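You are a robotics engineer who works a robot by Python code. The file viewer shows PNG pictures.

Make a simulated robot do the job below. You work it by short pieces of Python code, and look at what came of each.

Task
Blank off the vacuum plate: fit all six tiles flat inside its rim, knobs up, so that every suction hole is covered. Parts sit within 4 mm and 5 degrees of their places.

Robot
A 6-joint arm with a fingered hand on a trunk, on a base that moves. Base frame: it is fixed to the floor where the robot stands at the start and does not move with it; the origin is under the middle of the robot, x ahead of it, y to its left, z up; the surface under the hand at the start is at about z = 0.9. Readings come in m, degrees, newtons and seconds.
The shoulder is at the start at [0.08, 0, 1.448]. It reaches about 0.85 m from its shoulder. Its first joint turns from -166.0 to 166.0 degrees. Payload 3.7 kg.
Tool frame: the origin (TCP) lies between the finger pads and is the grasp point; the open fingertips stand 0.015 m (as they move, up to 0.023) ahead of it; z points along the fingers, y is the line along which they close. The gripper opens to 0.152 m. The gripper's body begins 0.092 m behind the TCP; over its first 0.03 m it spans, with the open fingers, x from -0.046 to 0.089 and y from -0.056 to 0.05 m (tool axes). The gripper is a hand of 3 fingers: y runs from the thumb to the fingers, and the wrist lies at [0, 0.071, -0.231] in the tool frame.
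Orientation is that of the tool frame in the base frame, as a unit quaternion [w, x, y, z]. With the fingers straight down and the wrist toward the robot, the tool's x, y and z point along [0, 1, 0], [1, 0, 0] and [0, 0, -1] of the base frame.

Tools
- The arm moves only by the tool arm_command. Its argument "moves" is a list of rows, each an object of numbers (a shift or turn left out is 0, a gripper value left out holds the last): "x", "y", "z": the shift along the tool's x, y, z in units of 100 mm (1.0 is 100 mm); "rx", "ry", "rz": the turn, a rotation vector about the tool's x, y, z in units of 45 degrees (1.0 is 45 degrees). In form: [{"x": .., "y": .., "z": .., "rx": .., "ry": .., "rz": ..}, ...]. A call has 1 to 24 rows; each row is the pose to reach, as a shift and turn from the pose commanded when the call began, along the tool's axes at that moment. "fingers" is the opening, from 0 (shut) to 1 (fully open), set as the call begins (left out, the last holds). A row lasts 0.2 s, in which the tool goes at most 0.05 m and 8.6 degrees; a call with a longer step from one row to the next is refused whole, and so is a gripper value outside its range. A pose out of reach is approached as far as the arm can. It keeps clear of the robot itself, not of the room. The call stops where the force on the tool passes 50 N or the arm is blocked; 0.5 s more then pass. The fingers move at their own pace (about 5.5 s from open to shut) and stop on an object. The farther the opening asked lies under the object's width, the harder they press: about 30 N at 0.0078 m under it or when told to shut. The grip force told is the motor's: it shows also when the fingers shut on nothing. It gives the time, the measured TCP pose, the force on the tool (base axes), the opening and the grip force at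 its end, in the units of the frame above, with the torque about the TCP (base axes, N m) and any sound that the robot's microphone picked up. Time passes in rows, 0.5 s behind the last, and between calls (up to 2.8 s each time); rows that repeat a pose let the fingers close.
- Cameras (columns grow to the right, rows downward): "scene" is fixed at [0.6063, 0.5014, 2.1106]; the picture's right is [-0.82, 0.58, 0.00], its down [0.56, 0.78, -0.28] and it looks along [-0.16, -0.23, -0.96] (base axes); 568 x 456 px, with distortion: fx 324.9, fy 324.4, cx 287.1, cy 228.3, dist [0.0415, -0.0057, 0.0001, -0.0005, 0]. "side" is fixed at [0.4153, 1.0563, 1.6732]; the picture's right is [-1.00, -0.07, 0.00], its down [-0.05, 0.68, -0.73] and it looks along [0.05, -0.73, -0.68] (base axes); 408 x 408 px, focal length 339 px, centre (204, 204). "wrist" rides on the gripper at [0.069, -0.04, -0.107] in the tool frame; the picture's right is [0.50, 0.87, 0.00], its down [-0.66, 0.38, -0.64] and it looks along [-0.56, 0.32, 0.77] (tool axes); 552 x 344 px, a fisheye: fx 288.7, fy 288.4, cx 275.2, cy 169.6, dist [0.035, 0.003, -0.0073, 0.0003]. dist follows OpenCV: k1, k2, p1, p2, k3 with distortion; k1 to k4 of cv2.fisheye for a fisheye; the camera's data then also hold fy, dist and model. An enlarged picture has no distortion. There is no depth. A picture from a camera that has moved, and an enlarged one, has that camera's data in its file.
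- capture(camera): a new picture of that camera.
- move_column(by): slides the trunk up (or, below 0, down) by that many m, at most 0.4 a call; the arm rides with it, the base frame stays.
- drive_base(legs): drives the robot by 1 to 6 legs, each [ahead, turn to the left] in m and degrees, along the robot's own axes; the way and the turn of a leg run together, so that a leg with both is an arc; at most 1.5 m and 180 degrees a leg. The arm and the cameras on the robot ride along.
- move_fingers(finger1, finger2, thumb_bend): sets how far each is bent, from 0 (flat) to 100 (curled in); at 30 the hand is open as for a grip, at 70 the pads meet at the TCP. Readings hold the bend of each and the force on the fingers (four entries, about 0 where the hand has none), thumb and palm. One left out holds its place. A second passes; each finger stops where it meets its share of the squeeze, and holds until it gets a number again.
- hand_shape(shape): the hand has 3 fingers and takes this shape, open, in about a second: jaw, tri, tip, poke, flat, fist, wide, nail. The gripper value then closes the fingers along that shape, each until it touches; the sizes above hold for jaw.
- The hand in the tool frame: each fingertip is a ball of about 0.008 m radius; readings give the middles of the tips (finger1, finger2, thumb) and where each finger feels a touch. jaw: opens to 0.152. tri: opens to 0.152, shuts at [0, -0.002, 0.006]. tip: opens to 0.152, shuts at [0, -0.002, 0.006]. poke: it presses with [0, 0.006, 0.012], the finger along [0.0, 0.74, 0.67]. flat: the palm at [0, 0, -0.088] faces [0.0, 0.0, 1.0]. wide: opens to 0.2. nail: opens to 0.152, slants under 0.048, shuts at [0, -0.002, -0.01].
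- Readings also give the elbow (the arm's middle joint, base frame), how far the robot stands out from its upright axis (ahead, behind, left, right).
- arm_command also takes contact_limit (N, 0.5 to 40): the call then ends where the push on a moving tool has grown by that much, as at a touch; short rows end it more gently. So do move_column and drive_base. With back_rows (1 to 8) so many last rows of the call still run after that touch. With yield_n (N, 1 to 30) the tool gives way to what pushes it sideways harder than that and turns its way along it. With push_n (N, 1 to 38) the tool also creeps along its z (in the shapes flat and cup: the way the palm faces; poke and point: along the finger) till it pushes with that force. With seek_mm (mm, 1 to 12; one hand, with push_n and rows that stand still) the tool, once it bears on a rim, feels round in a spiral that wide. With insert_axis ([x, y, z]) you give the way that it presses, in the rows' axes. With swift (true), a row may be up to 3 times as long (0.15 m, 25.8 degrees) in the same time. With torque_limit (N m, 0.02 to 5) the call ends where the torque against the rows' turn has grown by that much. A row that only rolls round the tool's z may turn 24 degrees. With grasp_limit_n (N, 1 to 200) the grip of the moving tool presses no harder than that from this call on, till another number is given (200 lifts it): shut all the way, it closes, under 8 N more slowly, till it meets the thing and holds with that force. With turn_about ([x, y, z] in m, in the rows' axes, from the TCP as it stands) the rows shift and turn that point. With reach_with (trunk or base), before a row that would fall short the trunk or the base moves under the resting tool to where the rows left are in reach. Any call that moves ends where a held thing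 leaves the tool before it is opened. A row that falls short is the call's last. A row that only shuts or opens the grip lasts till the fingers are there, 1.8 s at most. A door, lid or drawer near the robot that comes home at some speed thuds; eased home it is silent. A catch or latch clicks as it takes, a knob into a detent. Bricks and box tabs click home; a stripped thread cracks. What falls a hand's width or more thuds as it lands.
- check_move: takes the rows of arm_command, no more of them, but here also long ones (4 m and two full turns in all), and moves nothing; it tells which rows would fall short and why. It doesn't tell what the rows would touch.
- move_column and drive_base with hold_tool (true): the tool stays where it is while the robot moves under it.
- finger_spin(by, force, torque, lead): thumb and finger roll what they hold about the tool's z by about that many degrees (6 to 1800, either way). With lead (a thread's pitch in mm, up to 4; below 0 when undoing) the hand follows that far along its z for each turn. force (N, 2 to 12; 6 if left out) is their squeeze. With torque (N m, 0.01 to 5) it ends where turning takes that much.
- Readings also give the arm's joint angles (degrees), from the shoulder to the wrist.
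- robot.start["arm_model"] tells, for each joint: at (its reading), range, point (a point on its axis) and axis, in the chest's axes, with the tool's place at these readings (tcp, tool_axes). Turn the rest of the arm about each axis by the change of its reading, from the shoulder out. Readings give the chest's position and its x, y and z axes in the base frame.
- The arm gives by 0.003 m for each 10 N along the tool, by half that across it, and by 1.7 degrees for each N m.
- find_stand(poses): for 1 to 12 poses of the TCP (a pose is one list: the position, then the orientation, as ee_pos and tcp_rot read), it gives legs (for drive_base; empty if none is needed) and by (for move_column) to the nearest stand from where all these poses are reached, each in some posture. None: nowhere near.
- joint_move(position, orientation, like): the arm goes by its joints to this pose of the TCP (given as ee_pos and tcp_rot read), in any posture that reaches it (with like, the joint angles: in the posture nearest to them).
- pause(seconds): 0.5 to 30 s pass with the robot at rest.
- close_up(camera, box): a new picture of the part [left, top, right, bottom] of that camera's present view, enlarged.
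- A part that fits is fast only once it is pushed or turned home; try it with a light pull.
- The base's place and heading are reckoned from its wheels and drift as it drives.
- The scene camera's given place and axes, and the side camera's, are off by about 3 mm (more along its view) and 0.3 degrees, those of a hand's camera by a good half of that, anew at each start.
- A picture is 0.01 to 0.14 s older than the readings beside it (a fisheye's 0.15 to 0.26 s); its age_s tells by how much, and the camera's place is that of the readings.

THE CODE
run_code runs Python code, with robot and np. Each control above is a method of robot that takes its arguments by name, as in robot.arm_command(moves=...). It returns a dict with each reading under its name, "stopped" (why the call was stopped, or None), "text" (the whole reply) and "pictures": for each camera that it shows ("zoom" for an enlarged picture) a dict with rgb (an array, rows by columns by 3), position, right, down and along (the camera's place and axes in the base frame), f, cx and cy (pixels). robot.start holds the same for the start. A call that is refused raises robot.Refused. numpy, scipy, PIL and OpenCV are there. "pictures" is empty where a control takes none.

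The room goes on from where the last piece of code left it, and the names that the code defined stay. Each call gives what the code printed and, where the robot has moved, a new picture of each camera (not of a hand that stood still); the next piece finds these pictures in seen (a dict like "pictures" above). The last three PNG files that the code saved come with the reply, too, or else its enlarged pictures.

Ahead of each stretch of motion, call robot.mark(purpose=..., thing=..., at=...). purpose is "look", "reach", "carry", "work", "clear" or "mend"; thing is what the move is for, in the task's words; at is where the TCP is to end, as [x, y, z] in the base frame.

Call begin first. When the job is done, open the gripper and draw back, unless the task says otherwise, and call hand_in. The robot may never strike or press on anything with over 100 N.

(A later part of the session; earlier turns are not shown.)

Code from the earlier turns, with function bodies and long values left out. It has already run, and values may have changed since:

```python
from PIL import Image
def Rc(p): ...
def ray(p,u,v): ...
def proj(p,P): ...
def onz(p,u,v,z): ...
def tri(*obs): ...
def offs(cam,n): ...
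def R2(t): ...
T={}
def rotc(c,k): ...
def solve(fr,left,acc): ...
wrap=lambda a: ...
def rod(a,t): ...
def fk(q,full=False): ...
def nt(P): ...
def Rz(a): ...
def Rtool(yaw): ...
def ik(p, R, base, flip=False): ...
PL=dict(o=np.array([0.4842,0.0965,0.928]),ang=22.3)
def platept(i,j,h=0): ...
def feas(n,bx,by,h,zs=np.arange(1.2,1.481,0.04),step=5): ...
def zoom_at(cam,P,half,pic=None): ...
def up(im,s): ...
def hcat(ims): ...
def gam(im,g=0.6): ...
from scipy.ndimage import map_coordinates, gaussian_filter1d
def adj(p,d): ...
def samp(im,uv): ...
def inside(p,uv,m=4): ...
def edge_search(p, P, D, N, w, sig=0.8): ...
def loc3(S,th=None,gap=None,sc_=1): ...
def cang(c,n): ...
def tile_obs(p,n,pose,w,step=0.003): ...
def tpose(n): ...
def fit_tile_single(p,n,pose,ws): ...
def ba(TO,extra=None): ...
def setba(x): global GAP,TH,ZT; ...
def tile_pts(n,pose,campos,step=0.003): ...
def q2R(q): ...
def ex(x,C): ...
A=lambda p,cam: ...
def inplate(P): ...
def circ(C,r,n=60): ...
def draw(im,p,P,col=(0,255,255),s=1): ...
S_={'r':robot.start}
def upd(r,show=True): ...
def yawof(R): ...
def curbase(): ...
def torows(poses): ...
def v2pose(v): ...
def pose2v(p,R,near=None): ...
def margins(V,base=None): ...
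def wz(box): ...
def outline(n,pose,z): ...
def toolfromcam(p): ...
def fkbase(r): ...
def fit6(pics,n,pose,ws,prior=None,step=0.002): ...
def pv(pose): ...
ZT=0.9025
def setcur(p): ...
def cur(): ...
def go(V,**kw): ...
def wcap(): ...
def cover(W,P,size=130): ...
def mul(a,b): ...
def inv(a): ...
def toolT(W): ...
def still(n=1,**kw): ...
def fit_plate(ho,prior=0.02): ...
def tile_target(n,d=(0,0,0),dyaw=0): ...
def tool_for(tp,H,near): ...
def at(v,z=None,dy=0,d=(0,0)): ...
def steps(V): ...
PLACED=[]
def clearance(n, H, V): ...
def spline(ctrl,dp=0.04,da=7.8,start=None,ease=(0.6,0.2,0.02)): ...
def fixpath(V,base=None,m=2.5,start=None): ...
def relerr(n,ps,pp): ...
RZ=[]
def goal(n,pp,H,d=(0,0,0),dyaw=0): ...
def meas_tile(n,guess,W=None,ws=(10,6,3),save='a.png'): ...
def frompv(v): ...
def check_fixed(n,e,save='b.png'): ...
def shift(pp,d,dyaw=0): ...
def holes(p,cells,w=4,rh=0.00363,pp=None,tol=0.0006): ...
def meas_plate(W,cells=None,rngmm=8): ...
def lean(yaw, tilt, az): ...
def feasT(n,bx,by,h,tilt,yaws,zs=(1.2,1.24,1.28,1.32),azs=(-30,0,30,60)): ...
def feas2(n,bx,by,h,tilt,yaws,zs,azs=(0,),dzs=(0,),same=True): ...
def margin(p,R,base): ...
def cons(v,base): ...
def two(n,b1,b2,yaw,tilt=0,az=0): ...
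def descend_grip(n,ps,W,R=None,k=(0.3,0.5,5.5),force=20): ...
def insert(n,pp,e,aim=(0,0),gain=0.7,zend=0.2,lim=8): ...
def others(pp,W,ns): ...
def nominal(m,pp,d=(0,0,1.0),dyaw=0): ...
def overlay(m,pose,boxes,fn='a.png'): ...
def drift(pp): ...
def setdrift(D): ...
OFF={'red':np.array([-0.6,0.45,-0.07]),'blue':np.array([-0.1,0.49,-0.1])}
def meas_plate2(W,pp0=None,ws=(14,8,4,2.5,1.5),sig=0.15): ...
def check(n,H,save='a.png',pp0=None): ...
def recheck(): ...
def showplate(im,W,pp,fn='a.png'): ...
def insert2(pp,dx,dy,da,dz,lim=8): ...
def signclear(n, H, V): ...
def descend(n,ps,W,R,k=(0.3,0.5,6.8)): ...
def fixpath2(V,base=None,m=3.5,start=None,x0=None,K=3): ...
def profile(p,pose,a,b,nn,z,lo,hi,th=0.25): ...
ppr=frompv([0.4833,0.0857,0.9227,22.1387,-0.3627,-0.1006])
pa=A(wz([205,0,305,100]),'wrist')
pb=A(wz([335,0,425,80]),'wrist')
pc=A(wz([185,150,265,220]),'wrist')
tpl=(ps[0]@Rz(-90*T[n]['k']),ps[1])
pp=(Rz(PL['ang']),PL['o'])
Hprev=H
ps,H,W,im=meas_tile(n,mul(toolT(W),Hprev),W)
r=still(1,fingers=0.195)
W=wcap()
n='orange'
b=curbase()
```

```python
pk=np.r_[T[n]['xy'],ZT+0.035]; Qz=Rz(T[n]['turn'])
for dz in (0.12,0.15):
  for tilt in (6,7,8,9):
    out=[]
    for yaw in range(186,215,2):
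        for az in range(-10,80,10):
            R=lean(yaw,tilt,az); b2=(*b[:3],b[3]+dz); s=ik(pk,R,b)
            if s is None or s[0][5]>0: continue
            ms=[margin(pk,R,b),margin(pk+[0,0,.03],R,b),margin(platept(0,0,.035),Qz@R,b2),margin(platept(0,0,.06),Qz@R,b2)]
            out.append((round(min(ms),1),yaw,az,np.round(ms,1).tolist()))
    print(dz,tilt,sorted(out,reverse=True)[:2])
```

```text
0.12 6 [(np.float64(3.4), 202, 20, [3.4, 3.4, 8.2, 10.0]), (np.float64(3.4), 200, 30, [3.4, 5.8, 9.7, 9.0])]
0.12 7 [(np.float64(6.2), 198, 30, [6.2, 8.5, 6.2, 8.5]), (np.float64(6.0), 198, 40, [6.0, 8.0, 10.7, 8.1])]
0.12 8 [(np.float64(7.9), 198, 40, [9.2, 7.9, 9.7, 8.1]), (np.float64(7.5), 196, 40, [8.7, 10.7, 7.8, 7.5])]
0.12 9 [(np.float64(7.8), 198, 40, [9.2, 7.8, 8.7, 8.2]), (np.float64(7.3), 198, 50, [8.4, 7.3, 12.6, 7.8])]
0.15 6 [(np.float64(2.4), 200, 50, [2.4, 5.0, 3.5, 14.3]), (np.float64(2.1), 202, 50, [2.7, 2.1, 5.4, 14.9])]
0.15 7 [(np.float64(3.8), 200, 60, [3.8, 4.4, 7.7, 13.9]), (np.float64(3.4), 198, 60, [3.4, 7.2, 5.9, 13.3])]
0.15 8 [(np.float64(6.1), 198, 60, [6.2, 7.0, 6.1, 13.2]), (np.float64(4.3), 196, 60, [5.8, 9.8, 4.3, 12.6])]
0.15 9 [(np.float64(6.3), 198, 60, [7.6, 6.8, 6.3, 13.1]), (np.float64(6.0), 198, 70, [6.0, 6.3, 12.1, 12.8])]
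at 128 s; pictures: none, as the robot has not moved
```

```python
Ro=lean(198,7.5,40); po=np.r_[T[n]['xy'],ZT+0.029]-Ro@[0,0,0.0065]; go_=pose2v(po,Ro,198); c=pose2v(*cur())
V=spline([at(c,0.985),at(c,1.008),at(go_,1.0),at(go_,0.965)],start=c,dp=0.042); V=fixpath(V,start=c)
Q=np.array([ik(*v2pose(v),curbase())[0] for v in V]); print(len(V),V[:5],margins(V),steps(V),signclear(n,None,V),abs(np.diff(Q,axis=0)).max(0))
assert len(V)<=24 and min(margins(V))>2 and abs(np.diff(Q,axis=0)).max()<20 and min(signclear(n,None,V))>30
robot.mark(purpose='reach',thing='orange tile',at=[float(a) for a in po])
r=go(V); assert not r['stopped']
ps,H,W,im=meas_tile(n,tpose(n)); setcur(W)
Image.fromarray(up(zoom_at('scene',platept(2,2.5,0.01),50)['rgb'],2)).save('b.png')
```

```text
19 [[  0.5898   0.1266   0.9669  99.882   -2.8522   6.3568]
 [  0.5898   0.1266   0.9927  99.882   -2.8522   6.3568]
 [  0.593    0.1591   1.0025 105.3621  -2.4236   5.6809]
 [  0.597    0.2001   1.0041 112.2753  -1.883    4.8282]
 [  0.601    0.2413   1.0048 119.2017  -1.3413   3.9739]] [25, 24, 21, 19, 18, 18, 19, 20, 21, 22, 21, 19, 17, 14, 12, 9, 8, 8, 8] (np.float64(0.04133032556065932), np.float64(7.011098925114487)) [99, 113, 106, 92, 122, 158, 167, 198, 230, 263, 297, 332, 368, 406, 444, 481, 498, 500, 500] [3.7241 3.4144 9.8058 2.2778 8.0945 5.2074]
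t 132.0 stop None pos [0.6469, 0.7053, 0.9666] yaw -162.22 tilt [5.75 4.58] F [0.6, -0.3, 0.1] open 0.0309 grip 0.0 ff [0.0, 0.1, 0.0, 0.1, 0.1, 0.0] q [-4.5, 59.1, 0.0, 40.6, -9.0, -53.5, -164.3] chest [-0.0116, 0.34, 1.3217]
target [  0.6466   0.7091   0.965  198.       4.8209  -5.7453]
orange pose [ 0.6448  0.7115  0.9021 -0.4647  0.0623  0.1278] inl 105 / 114 med 0.08 sd [0.01 0.01 0.02 0.04 0.03 0.01] 
  tool [   0.6461    0.7059    0.9671 -162.0913    4.5544   -5.6364] | knob mid in tool mm [-4.0711  3.6819 36.0568] tilt in tool [-2.4948 -6.8477]
at 132 s; pictures: scene, wrist, side, a.png, b.png
```

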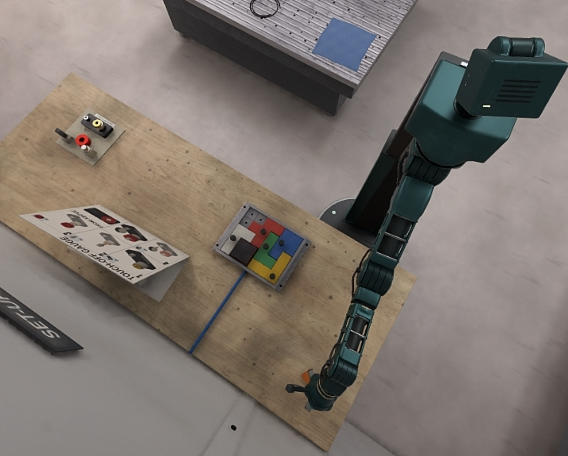

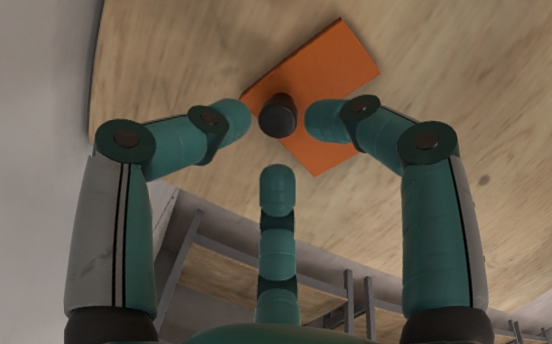

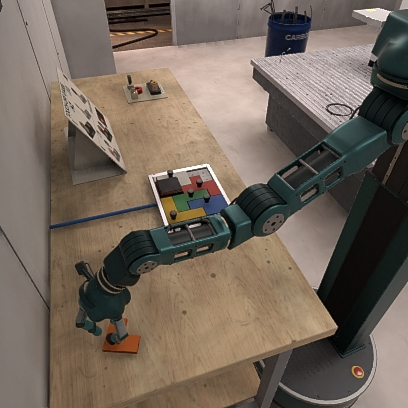

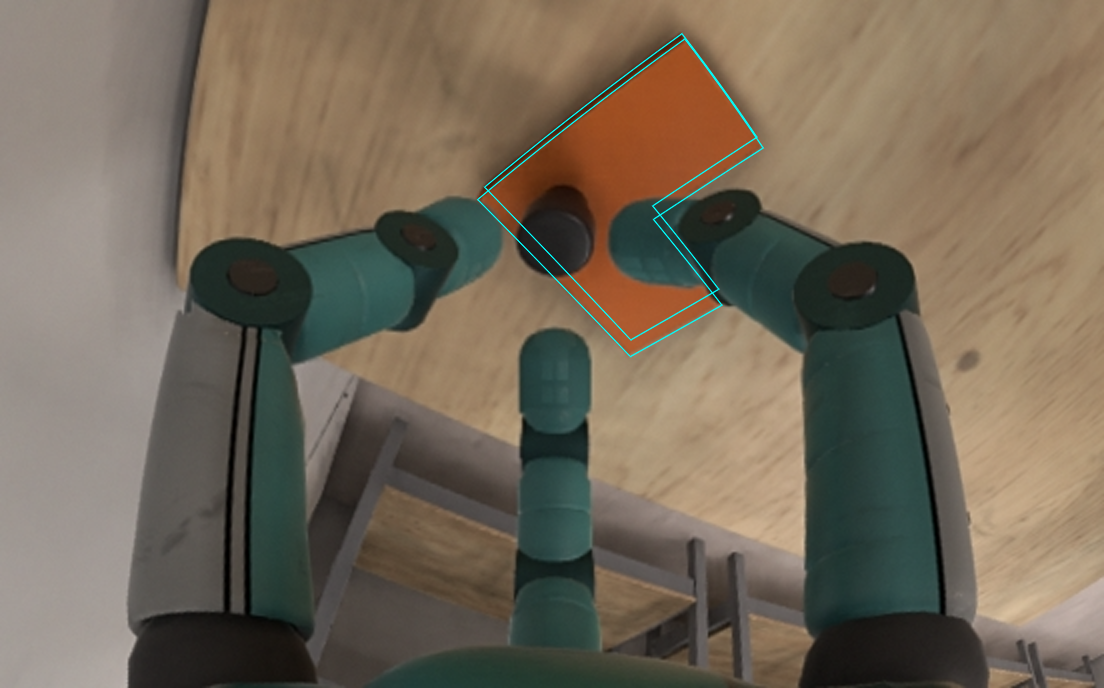

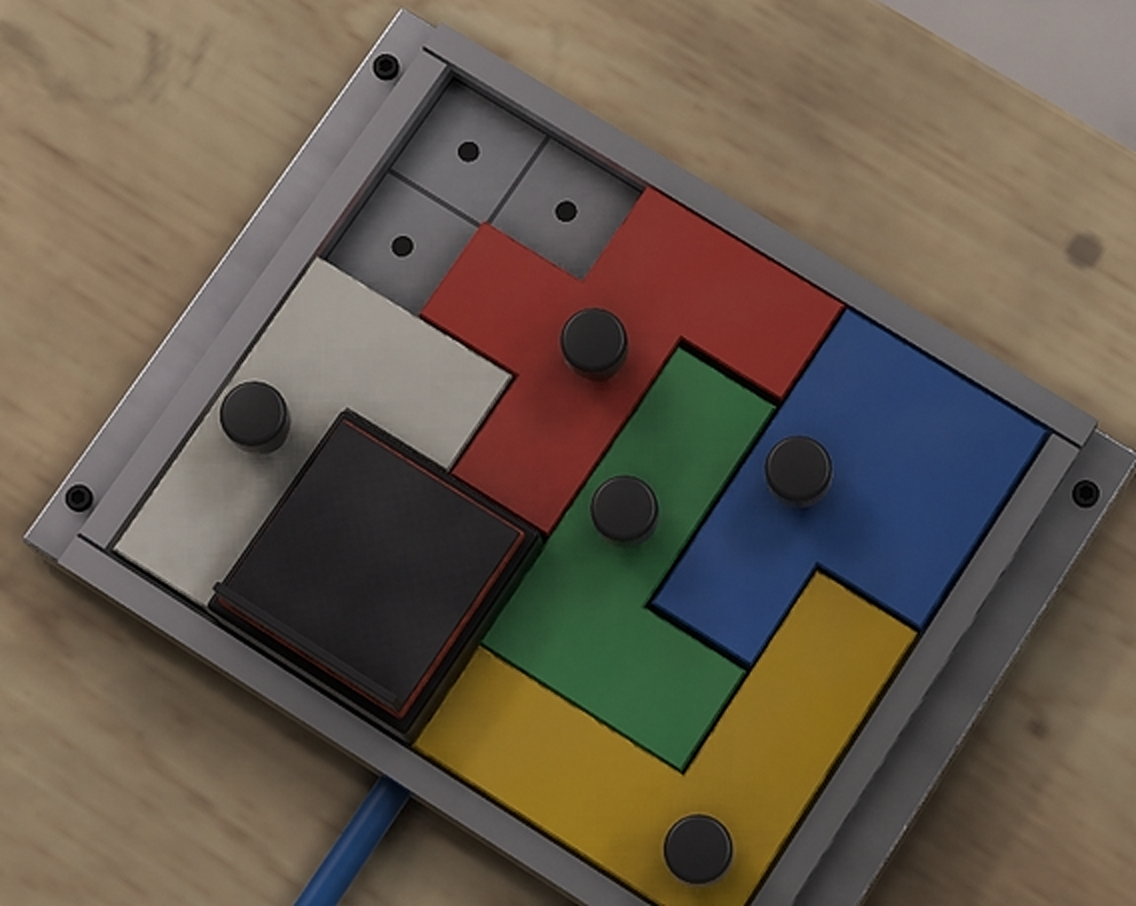

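```python
c=pose2v(*cur()); g=pose2v(ps[1]+[0,0,0.029]-Ro@np.array([0.3,1.0,7.3])/1e3,Ro,c[3]); g[:2]=c[:2]+0.85*(g[:2]-c[:2])
V=spline([at(g,g[2]+0.023),at(g,g[2]+0.014),g],dp=0.018); print(margins(V))
r=go(V,fingers=0.25); assert not r['stopped']
ps,H,W,im=meas_tile(n,ps); setcur(W); Hi=inv(H); print('tips in tile mm',(np.array(r['fingertips'])*[.68,.68,1]@Hi[0].T+Hi[1])*1000)
```

```text
[8, 9, 9, 9, 8, 8]
t 133.5 stop None pos [0.6467, 0.7115, 0.9357] yaw -162.13 tilt [5.95 4.87] F [-0.9, -0.6, 0.8] open 0.0382 grip 0.0 ff [0.0, 0.1, 0.1, 0.0, 0.1, 0.0] q [-4.9, 60.1, 0.0, 31.6, -10.4, -45.4, -161.8] chest [-0.0115, 0.3399, 1.3217]
target [   0.6451    0.7107    0.9384 -162.        4.8209   -5.7453]
orange pose [ 0.6462  0.7119  0.9007 -0.5012 -0.0219  0.0725] inl 107 / 109 med 0.07 sd [0.01 0.01 0.02 0.03 0.02 0.01] 
  tool [   0.6465    0.7126    0.9355 -162.2407    5.0667   -5.8939] | knob mid in tool mm [0.8828 1.1487 5.5755] tilt in tool [-3.0167 -7.2117]
tips in tile mm [[ -2.6829 -17.0011  26.8584]
 [-13.0745  13.3276  28.415 ]
 [ 17.8975   7.2626  31.5933]]
at 134 s; pictures: scene, wrist, side, a.png
```

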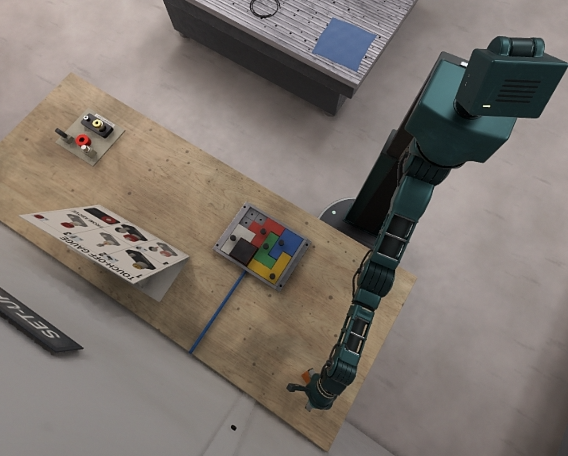

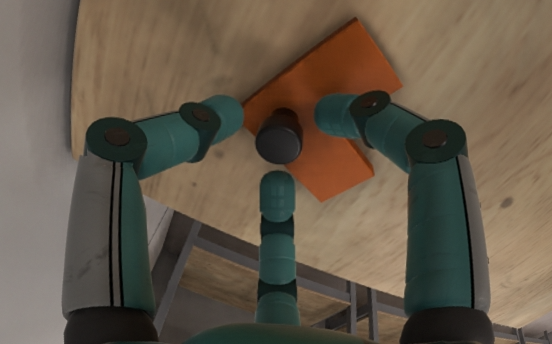

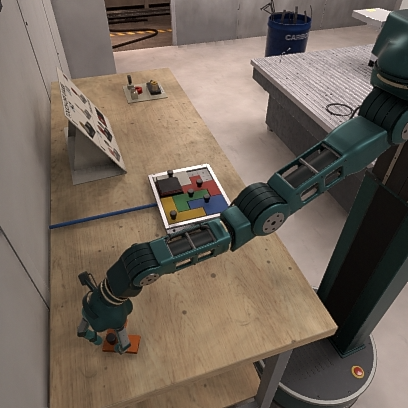

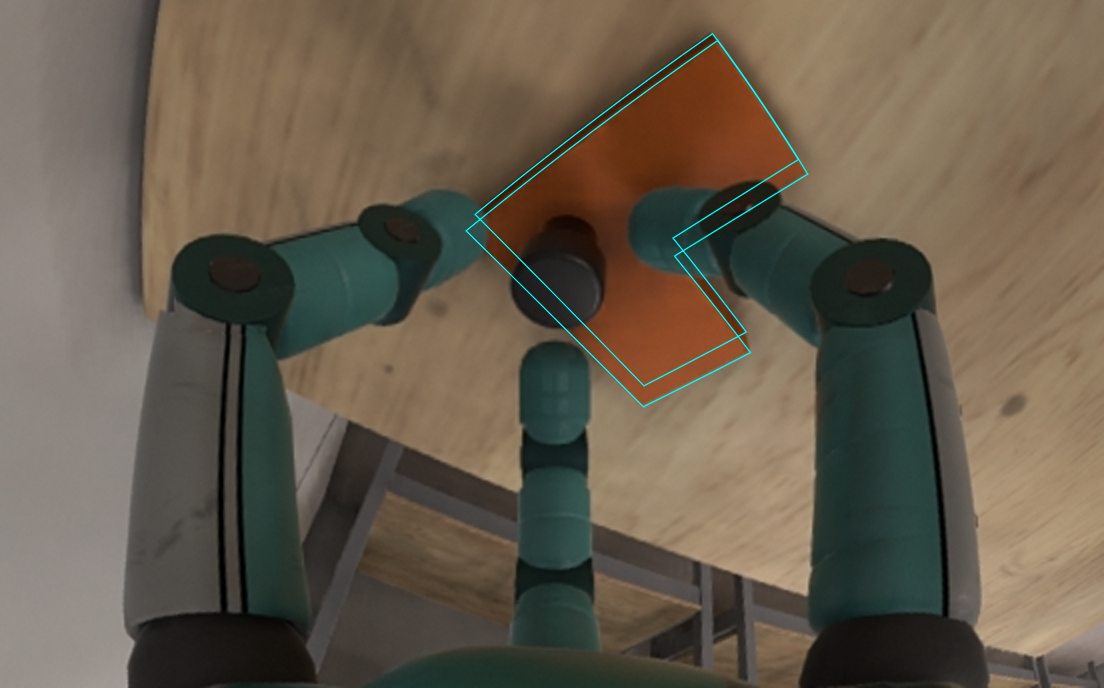

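```python
r=still(1,fingers=0.0,grasp_limit_n=22); print(r.get('touch')); assert r['opening']>0.014
robot.mark(purpose='carry',thing='orange tile',at=[float(a) for a in platept(0,0,0.036)])
r=upd(robot.move_column(by=0.115))
W=wcap(); ps,H,W,im=meas_tile(n,mul(toolT(W),H),W); setcur(W)
s0=pose2v(*cur(),near=198); g=tool_for(tile_target(n,(0,0,21)),H,40)
V=spline([at(g,1.008,3),at(g,0.992),g],start=s0,da=8.3); V=fixpath(V,start=s0)
Q=np.array([ik(*v2pose(v),curbase())[0] for v in V]); print(len(V),V,margins(V),steps(V),clearance(n,H,V),abs(np.diff(Q,axis=0)).max(0),margins([at(g,g[2]-0.021)]))
```

```text
t 134.9 stop None pos [0.6468, 0.7117, 0.9357] yaw -162.13 tilt [5.95 4.87] F [-0.7, -0.2, -1.6] open 0.0159 grip 14.8 ff [13.2, 12.4, 0.0, 0.0, 13.6, 0.0] q [-4.9, 60.1, 0.0, 31.6, -10.4, -45.3, -161.8] chest [-0.0113, 0.34, 1.3217]
[[0.0091, 0.0059, 0.0065], [-0.0088, 0.0055, 0.0051], [0.0005, -0.0091, 0.0062]]
t 136.8 stop None pos [0.6466, 0.7116, 1.0501] yaw -162.22 tilt [5.79 4.83] F [0.3, -0.1, -0.7] open 0.0166 grip 22.2 ff [18.9, 18.9, 0.0, 0.0, 20.9, 0.0] q [-4.9, 59.9, 0.0, 31.8, -10.4, -45.4, -161.8] chest [-0.01, 0.3401, 1.4384]
orange pose [ 0.646   0.7132  1.0176  0.4321  1.3905 -1.183 ] inl 98 / 98 med 0.03 sd [0.01 0.   0.04 0.02 0.04 0.01] 
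  tool [   0.6462    0.7121    1.0507 -162.0996    4.9576   -5.9074] | knob mid in tool mm [-0.3351  1.184   4.0346] tilt in tool [-1.9383 -5.5821]
23 [[  0.6418   0.6957   1.0496 193.8322   4.697   -5.6718]
 [  0.6331   0.6628   1.0473 185.6956   4.1758  -5.2006]
 [  0.6243   0.63     1.0451 177.5591   3.6547  -4.7296]
 [  0.6155   0.5971   1.0428 169.4225   3.1337  -4.2587]
 [  0.6068   0.5643   1.0405 161.2859   2.613   -3.7879]
 [  0.598    0.5314   1.0383 153.1493   2.0924  -3.3174]
 [  0.5893   0.4986   1.0359 145.0126   1.5721  -2.847 ]
 [  0.5805   0.4658   1.0336 136.8759   1.052   -2.3769]
 [  0.5718   0.433    1.0313 128.7392   0.5322  -1.9069]
 [  0.5631   0.4003   1.0289 120.6025   0.0127  -1.4373]
 [  0.5543   0.3675   1.0265 112.4657  -0.5065  -0.968 ]
 [  0.5456   0.3348   1.024  104.3289  -1.0252  -0.4991]
 [  0.5369   0.3021   1.0216  96.192   -1.5434  -0.0306]
 [  0.5282   0.2695   1.019   88.055   -2.061    0.4373]
 [  0.5195   0.2369   1.0164  79.9179  -2.5779   0.9044]
 [  0.5108   0.2044   1.0138  71.7808  -3.0936   1.3707]
 [  0.5022   0.1719   1.011   63.6434  -3.6079   1.8356]
 [  0.4936   0.1396   1.008   55.5058  -4.1197   2.2983]
 [  0.4851   0.1077   1.0046  47.3676  -4.6267   2.7565]
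 [  0.4783   0.0822   0.9961  39.9446  -5.0299   3.1211]
 [  0.4783   0.0822   0.9813  39.0785  -5.0299   3.1211]
 [  0.4783   0.0822   0.9764  39.0324  -5.0299   3.1211]
 [  0.4783   0.0822   0.9759  39.032   -5.0299   3.1211]] [13, 19, 24, 29, 33, 33, 29, 25, 21, 18, 15, 12, 10, 8, 6, 5, 4, 4, 4, 5, 7, 8, 8] (np.float64(0.03409545914252032), np.float64(8.160492706367476)) [194.9 169.6 145.6 122.7 100.8  79.9  68.4  65.5  62.9  41.3  34.4  32.   30.   27.2  24.9  22.5  20.   18.1  15.2  10.4  14.9  10.    9.5] [ 3.8378  5.5265 11.5516  3.6735  8.2899  7.6856] [12]
at 137 s; pictures: scene, wrist, side, a.png
```

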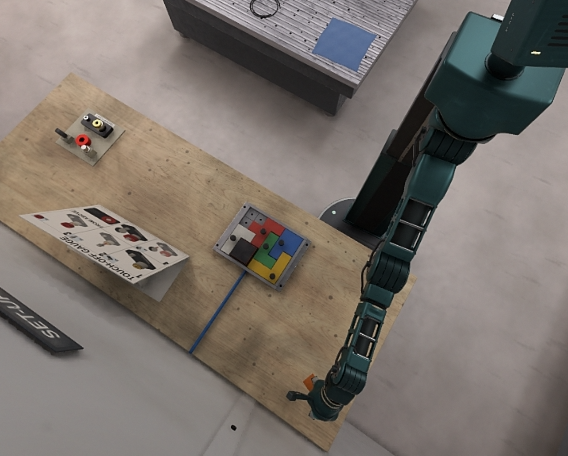

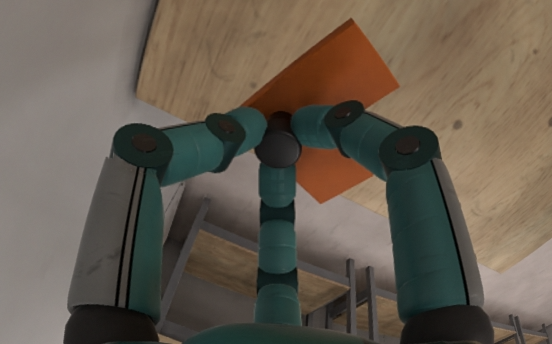

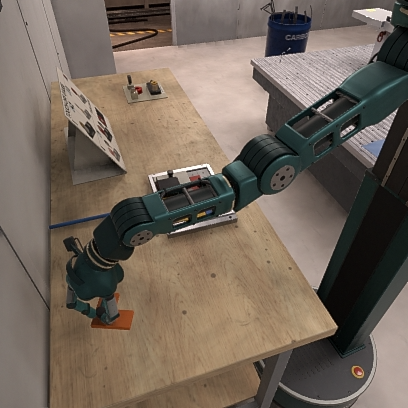

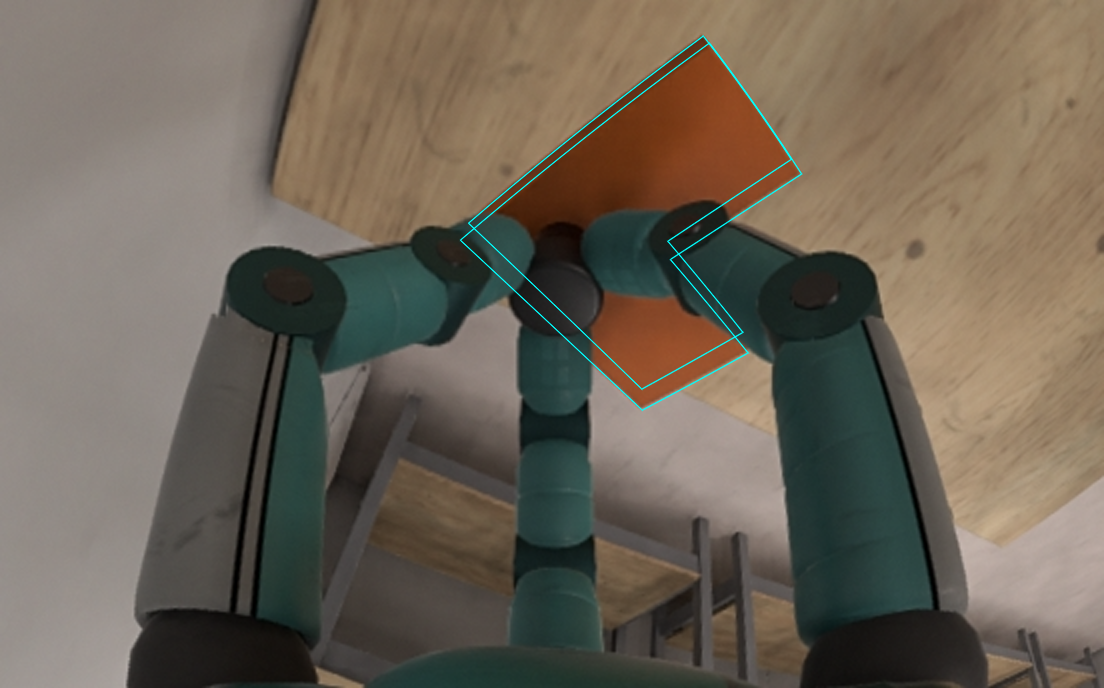

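```python
r=go(V); assert not r['stopped']
W=wcap(); ps,H,W,im=meas_tile(n,mul(toolT(W),H),W); setcur(W)
pp=meas_plate2(W,ws=(22,14,8,4,2.5,1.5)); e=relerr(n,ps,pp)
showplate(im,W,pp); check_fixed(n,e)
```

```text
t 141.9 stop None pos [0.4802, 0.081, 0.9742] yaw 39.23 tilt [-3.22 -5.19] F [-0.6, -0.1, -0.6] open 0.0166 grip 22.2 ff [18.8, 18.8, 0.0, 0.0, 21.2, 0.0] q [51.1, 47.6, 0.0, 42.1, -43.3, -106.3, -70.1] chest [-0.0108, 0.3399, 1.4375]
target [ 0.4783  0.0822  0.9759 39.032  -5.0299  3.1211]
orange pose [   0.4815    0.0801    0.9419 -158.0752   -0.5705    0.1884] inl 86 / 98 med 0.09 sd [0.01 0.01 0.04 0.03 0.03 0.01] 
  tool [ 0.4807  0.0801  0.9749 39.3348 -5.2303  3.1913] | knob mid in tool mm [-0.3065  1.2746  3.9302] tilt in tool [-1.6979 -5.2681]
plate2 [ 0.4789  0.0827  0.9221 21.7685  0.3021  0.3158] [] edges 271 / 283 holeres None {'red': array([-0.67, -1.64, -0.06]), 'blue': array([-0.16,  2.15, -0.04]), 'yellow': array([0.56, 2.17, 0.12]), 'green': array([ 1.43,  0.74, -0.09]), 'white': array([-0.2 , -1.59,  0.16])}
orange vs place: mm [ 1.3802 -3.2784 19.8449] yaw 0.15 tilt [-0.8576  0.2053]
fixed cams: 153 0.1074563221938723
orange vs place: mm [ 1.5194 -1.7961 20.335 ] yaw 0.32 tilt [-0.3777  0.292 ]
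at 142 s; pictures: scene, wrist, side, a.png, b.png
```

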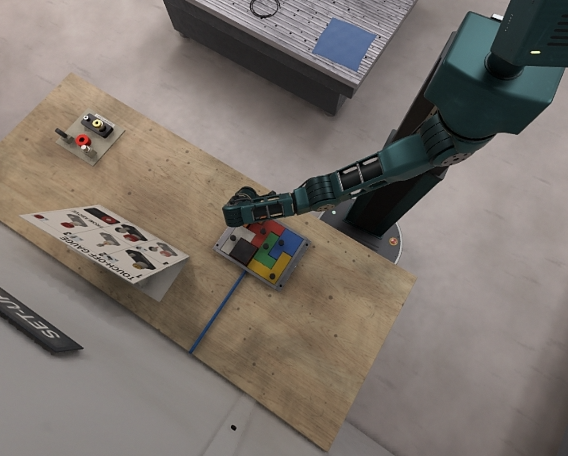

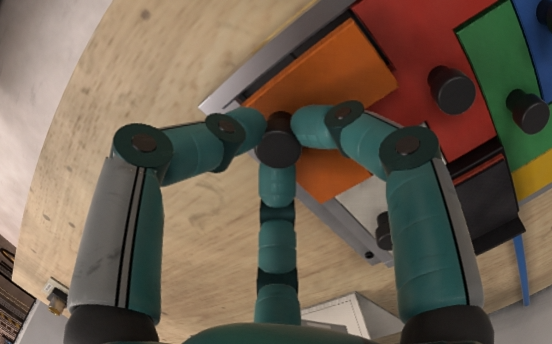

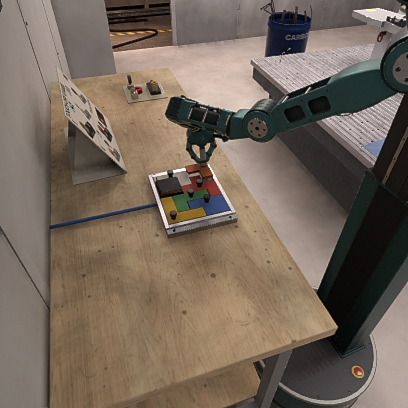

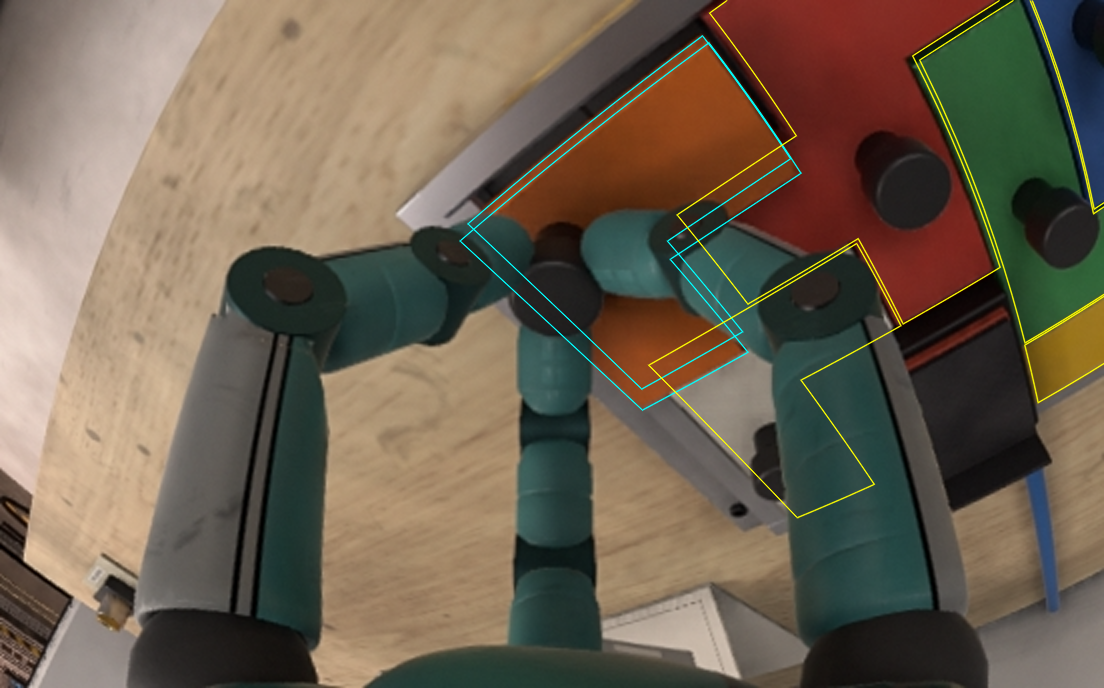

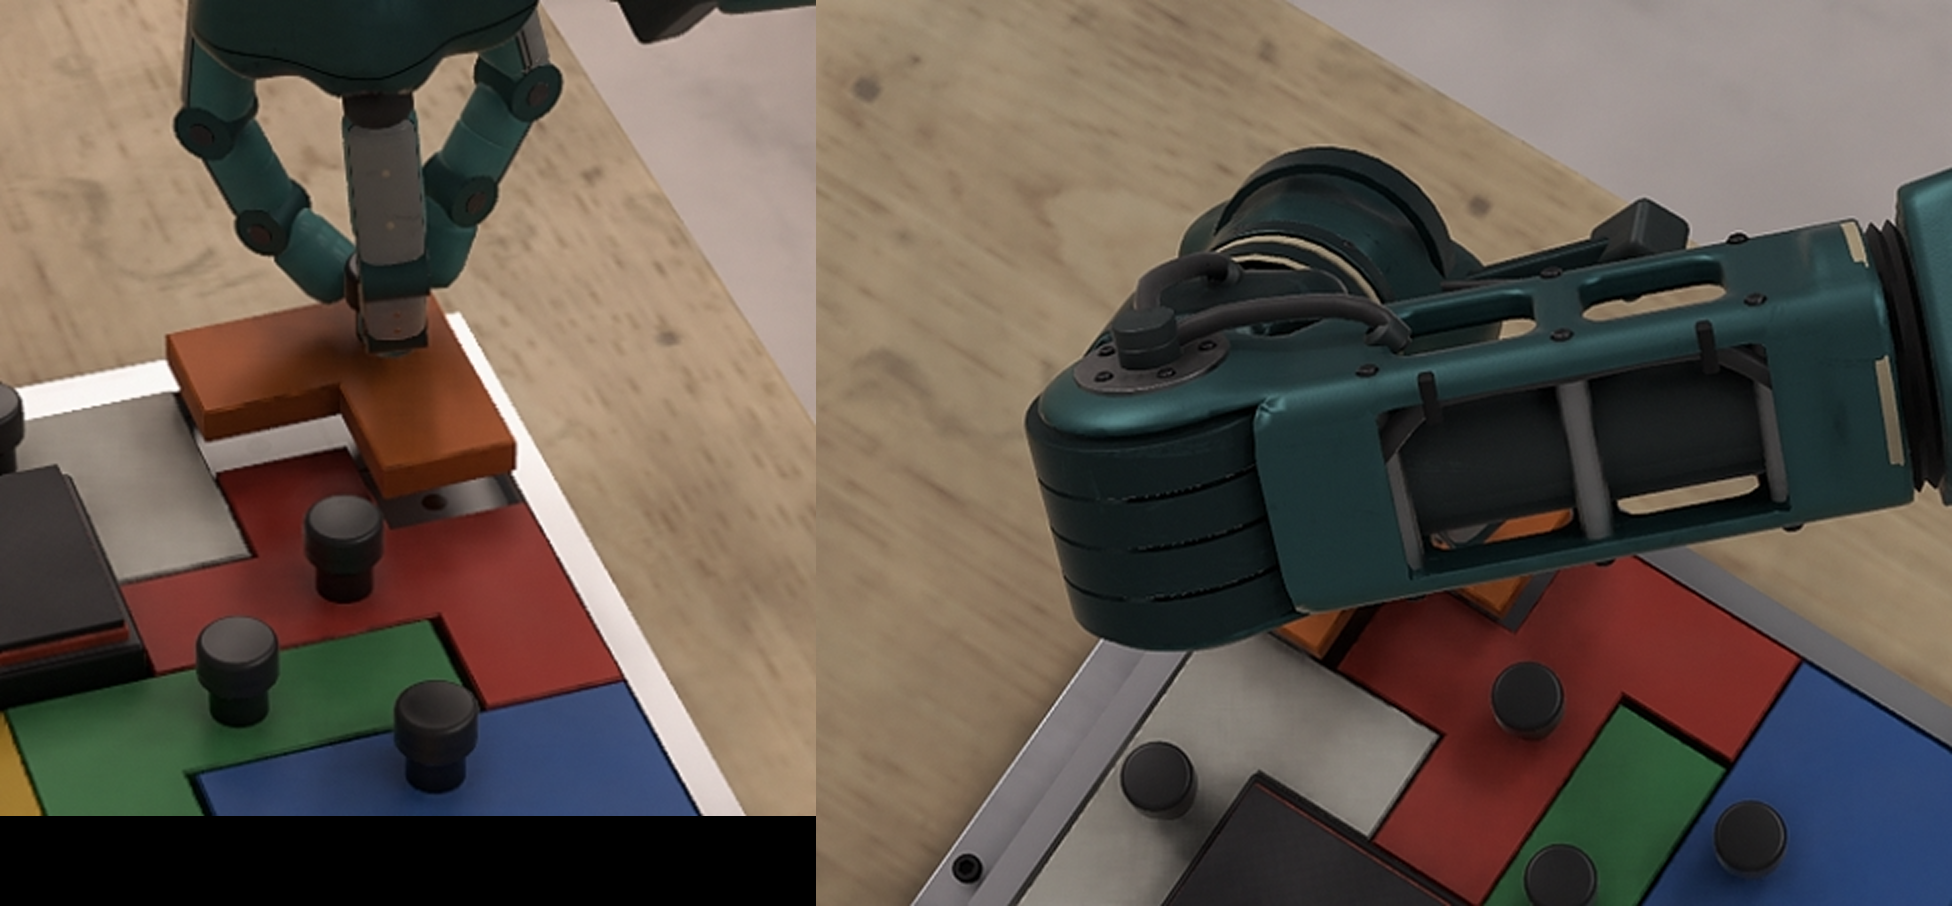

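```python
def ogaps(h):
    tpl=(Rz(pv(ps)[3]-90*T[n]['k']),ps[1])
    pa=A(wz([255,0,365,100]),'wrist'); pb=A(wz([335,0,425,90]),'wrist'); pc=A(wz([285,160,375,250]),'wrist')
    print('cam',(tpl[0].T@(pa['position']-ps[1]))*1e3)
    for yr in ((0,15),(40,55)): print('-X rim (chamfer top nominal 1.5, outer 12)',yr,profile(pa,tpl,(-20,yr[0]),(-20,yr[1]),(-1,0),8.9-h,-4,18,0.6))
    for xr in ((-15,-5),(5,15)): print('red (top inner nominal 1.8)',xr,profile(pb,tpl,(xr[0],60),(xr[1],60),(0,1),11.65-h,-4,8,0.6))
    print('-Y rim',profile(pc,tpl,(70,-20),(90,-20),(0,-1),8.9-h,-6,16,0.5))
    Image.fromarray(gam(hcat([pa['rgb'],pb['rgb'],pc['rgb']]))).save('a.png')
ogaps(20.3)
```

```text
cam [-48.2186  58.0891 139.5731]
-X rim (chamfer top nominal 1.5, outer 12) (0, 15) [(-2.84, 7.8), (1.76, 5.9), (2.96, 8.8), (13.44, 0.9), (14.28, 0.9), (14.48, 1.0), (14.84, 3.0), (15.8, 0.8)]
-X rim (chamfer top nominal 1.5, outer 12) (40, 55) [(-2.8, 8.6), (-2.12, 0.6), (-1.56, 0.8), (1.52, 6.4), (2.72, 4.9), (13.24, 7.9), (14.08, 2.1), (14.68, 7.0), (15.0, 2.6), (15.36, 3.2), (15.64, 2.2)]
red (top inner nominal 1.8) (-15, -5) [(-1.12, 6.1), (-0.2, 10.0), (0.28, 4.7), (2.04, 3.3), (2.48, 3.2), (3.36, 4.5)]
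red (top inner nominal 1.8) (5, 15) [(-1.12, 3.2), (-0.2, 11.9), (0.2, 2.5), (2.4, 3.9), (3.28, 4.0)]
-Y rim [(-1.32, 3.2), (-0.92, 8.6), (11.92, 2.1)]
at 142 s; pictures: a.png
```

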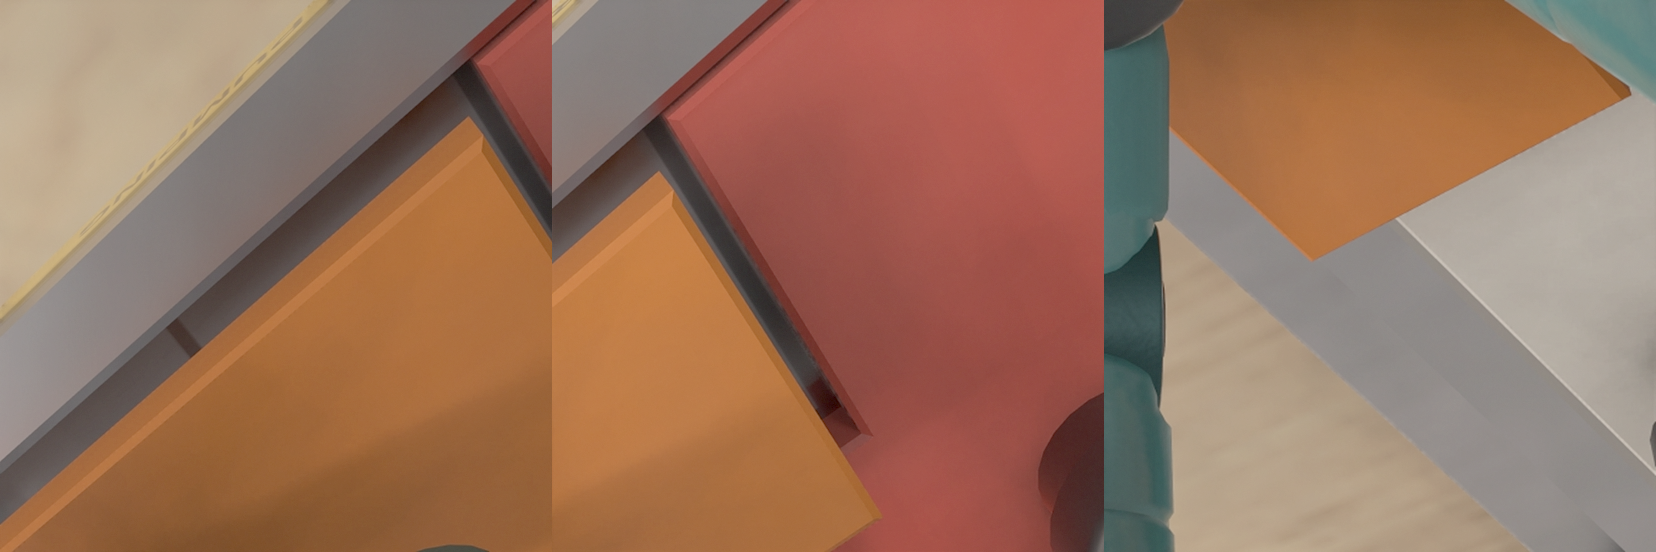

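```python
pp=(Rz(PL['ang']),PL['o'])
V=spline([shift(pp,(-1.25,1.3,-2.5),-0.3),shift(pp,(-1.25,1.3,-5.5),-0.3)],dp=0.005,ease=(0.6,0.15,0.01))
r=go(V,contact_limit=5)
W=wcap(); ps,H,W,im=meas_tile(n,mul(toolT(W),H),W); setcur(W)
check_fixed(n,np.array([0,0,14.6,0,-0.4,0.3])); ogaps(14.6)
```

```text
t 143.1 stop None pos [0.4778, 0.083, 0.9696] yaw 38.87 tilt [-3.28 -5.28] F [0.2, -0.5, -0.5] open 0.0166 grip 22.0 ff [18.8, 19.0, 0.0, 0.0, 21.2, 0.1] q [51.1, 47.2, 0.0, 41.8, -43.0, -106.2, -69.3] chest [-0.0109, 0.3403, 1.4375]
target [ 0.479   0.0809  0.9694 39.0348 -5.2303  3.1913]
orange pose [   0.4788    0.0823    0.9384 -158.6074   -0.6365    0.2143] inl 94 / 97 med 0.08 sd [0.01 0.01 0.04 0.03 0.03 0.01] 
  tool [ 0.4779  0.0825  0.9713 38.8026 -5.2716  3.1563] | knob mid in tool mm [-0.3171  1.2807  3.8254] tilt in tool [-1.7657 -5.1893]
fixed cams: 156 0.08862305174977243
orange vs place: mm [ 0.2378  0.3489 15.8745] yaw -0.08 tilt [-0.401   0.2409]
cam [-48.3197  58.3    139.3273]
-X rim (chamfer top nominal 1.5, outer 12) (0, 15) [(-3.92, 1.1), (-1.68, 11.0), (1.0, 5.2), (2.12, 9.8), (12.56, 0.9), (13.4, 0.8), (13.68, 0.8), (14.04, 2.9), (15.04, 0.8)]
-X rim (chamfer top nominal 1.5, outer 12) (40, 55) [(-3.92, 3.0), (-1.64, 11.6), (1.08, 7.6), (2.24, 5.3), (12.64, 8.5), (13.52, 2.0), (14.12, 7.6), (14.44, 3.4), (14.84, 2.9), (15.16, 2.6)]
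red (top inner nominal 1.8) (-15, -5) [(-1.16, 5.4), (-0.28, 14.5), (0.28, 2.4), (0.6, 2.7), (1.48, 5.2)]
red (top inner nominal 1.8) (5, 15) [(-1.2, 2.6), (-0.28, 14.0), (0.68, 3.3), (1.52, 4.7)]
-Y rim [(-0.84, 4.1), (-0.44, 10.8), (8.52, 0.8)]
at 143 s; pictures: scene, wrist, side, b.png, a.png
```

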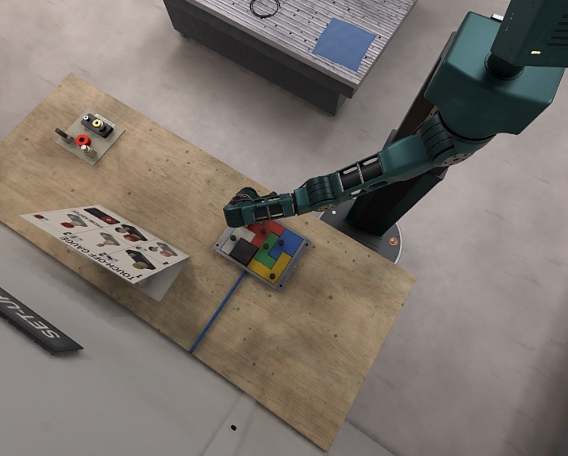

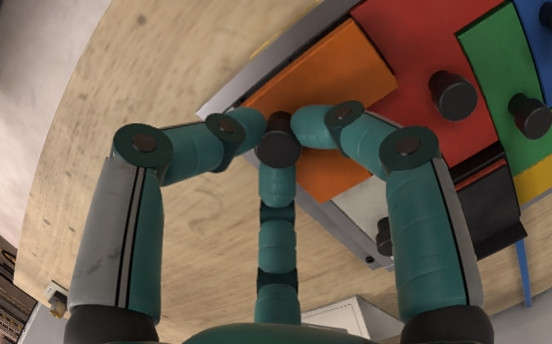

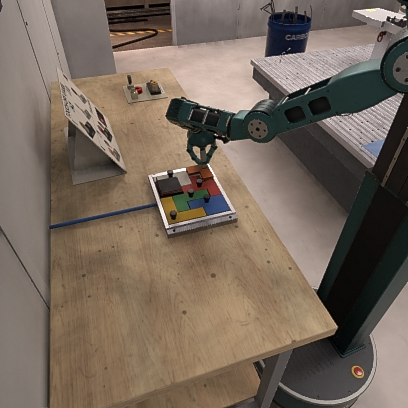

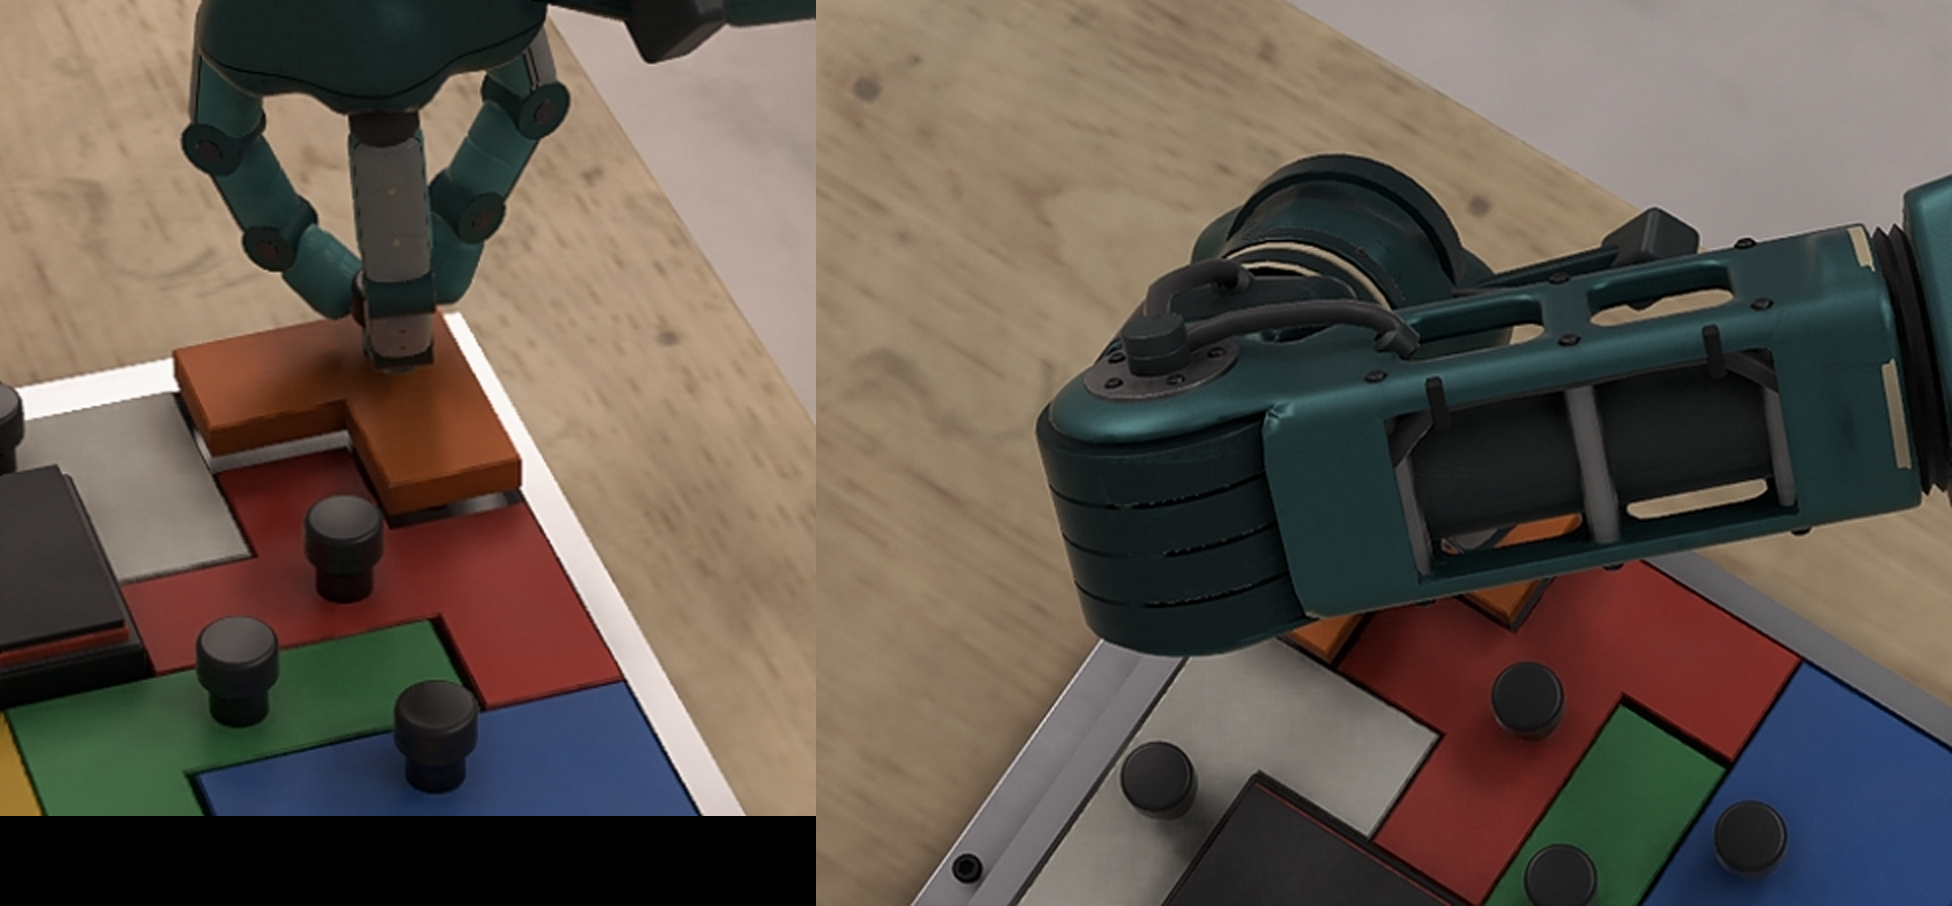

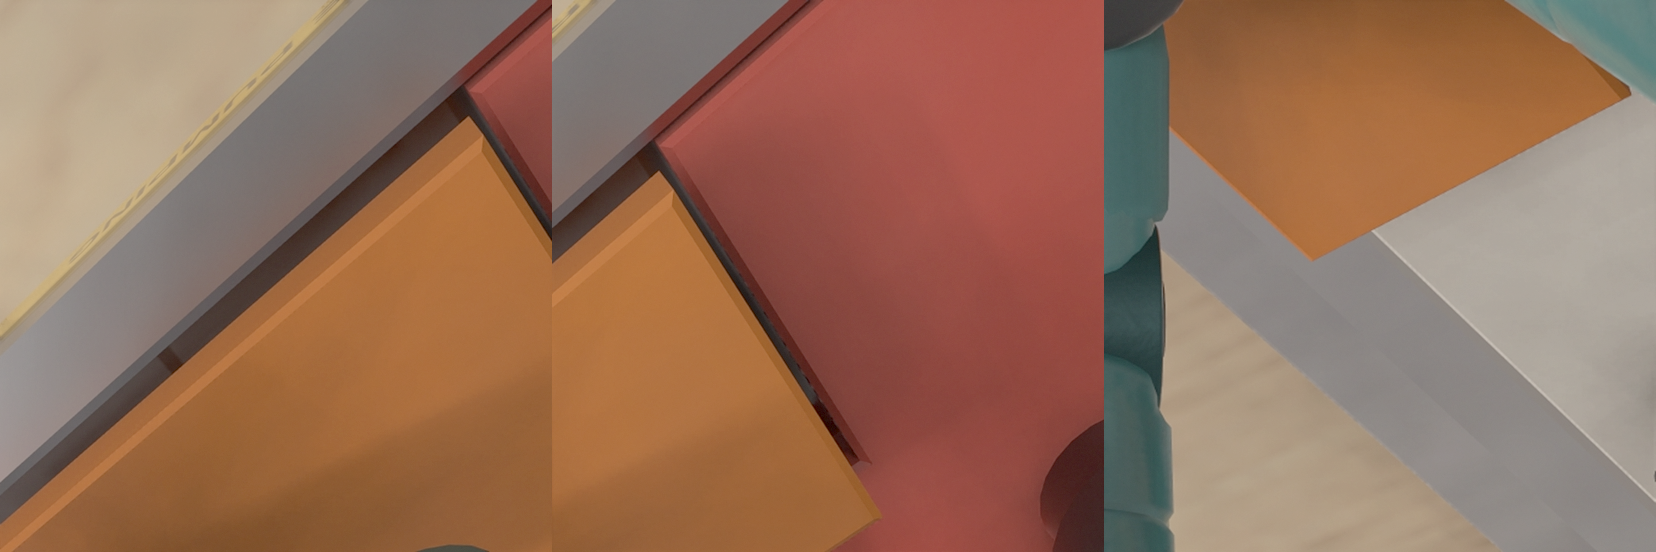

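```python
Hprev=H
insert2(pp,-0.45,-0.1,0.05,-15.3)
W=wcap(); setcur(W); ps,H,W,im=meas_tile(n,mul(toolT(W),Hprev),W)
Image.fromarray(up(zoom_at('side',platept(0.7,0.7,0.01),33)['rgb'],2)).save('b.png')
```

```text
t 145.3 stop None pos [0.4785, 0.0818, 0.9557] yaw 38.87 tilt [-3.13 -5.22] F [0.0, 0.0, -0.1] open 0.0167 grip 22.1 ff [19.6, 19.4, 0.0, 0.0, 21.3, 0.0] q [51.2, 48.5, 0.0, 35.9, -42.2, -102.7, -66.1] chest [-0.0109, 0.3403, 1.4375]
target [ 0.4775  0.0822  0.956  38.8526 -5.2716  3.1563]
orange pose [   0.4791    0.0815    0.9226 -158.3322    0.3572    0.3011] inl 75 / 96 med 0.07 sd [0.01 0.01 0.04 0.03 0.03 0.01] 
  tool [ 0.4787  0.0816  0.9549 38.8515 -5.3102  3.171 ] | knob mid in tool mm [-0.4284  0.628   3.253 ] tilt in tool [-2.6087 -5.7779]
at 145 s; pictures: scene, wrist, side, a.png, b.png
```

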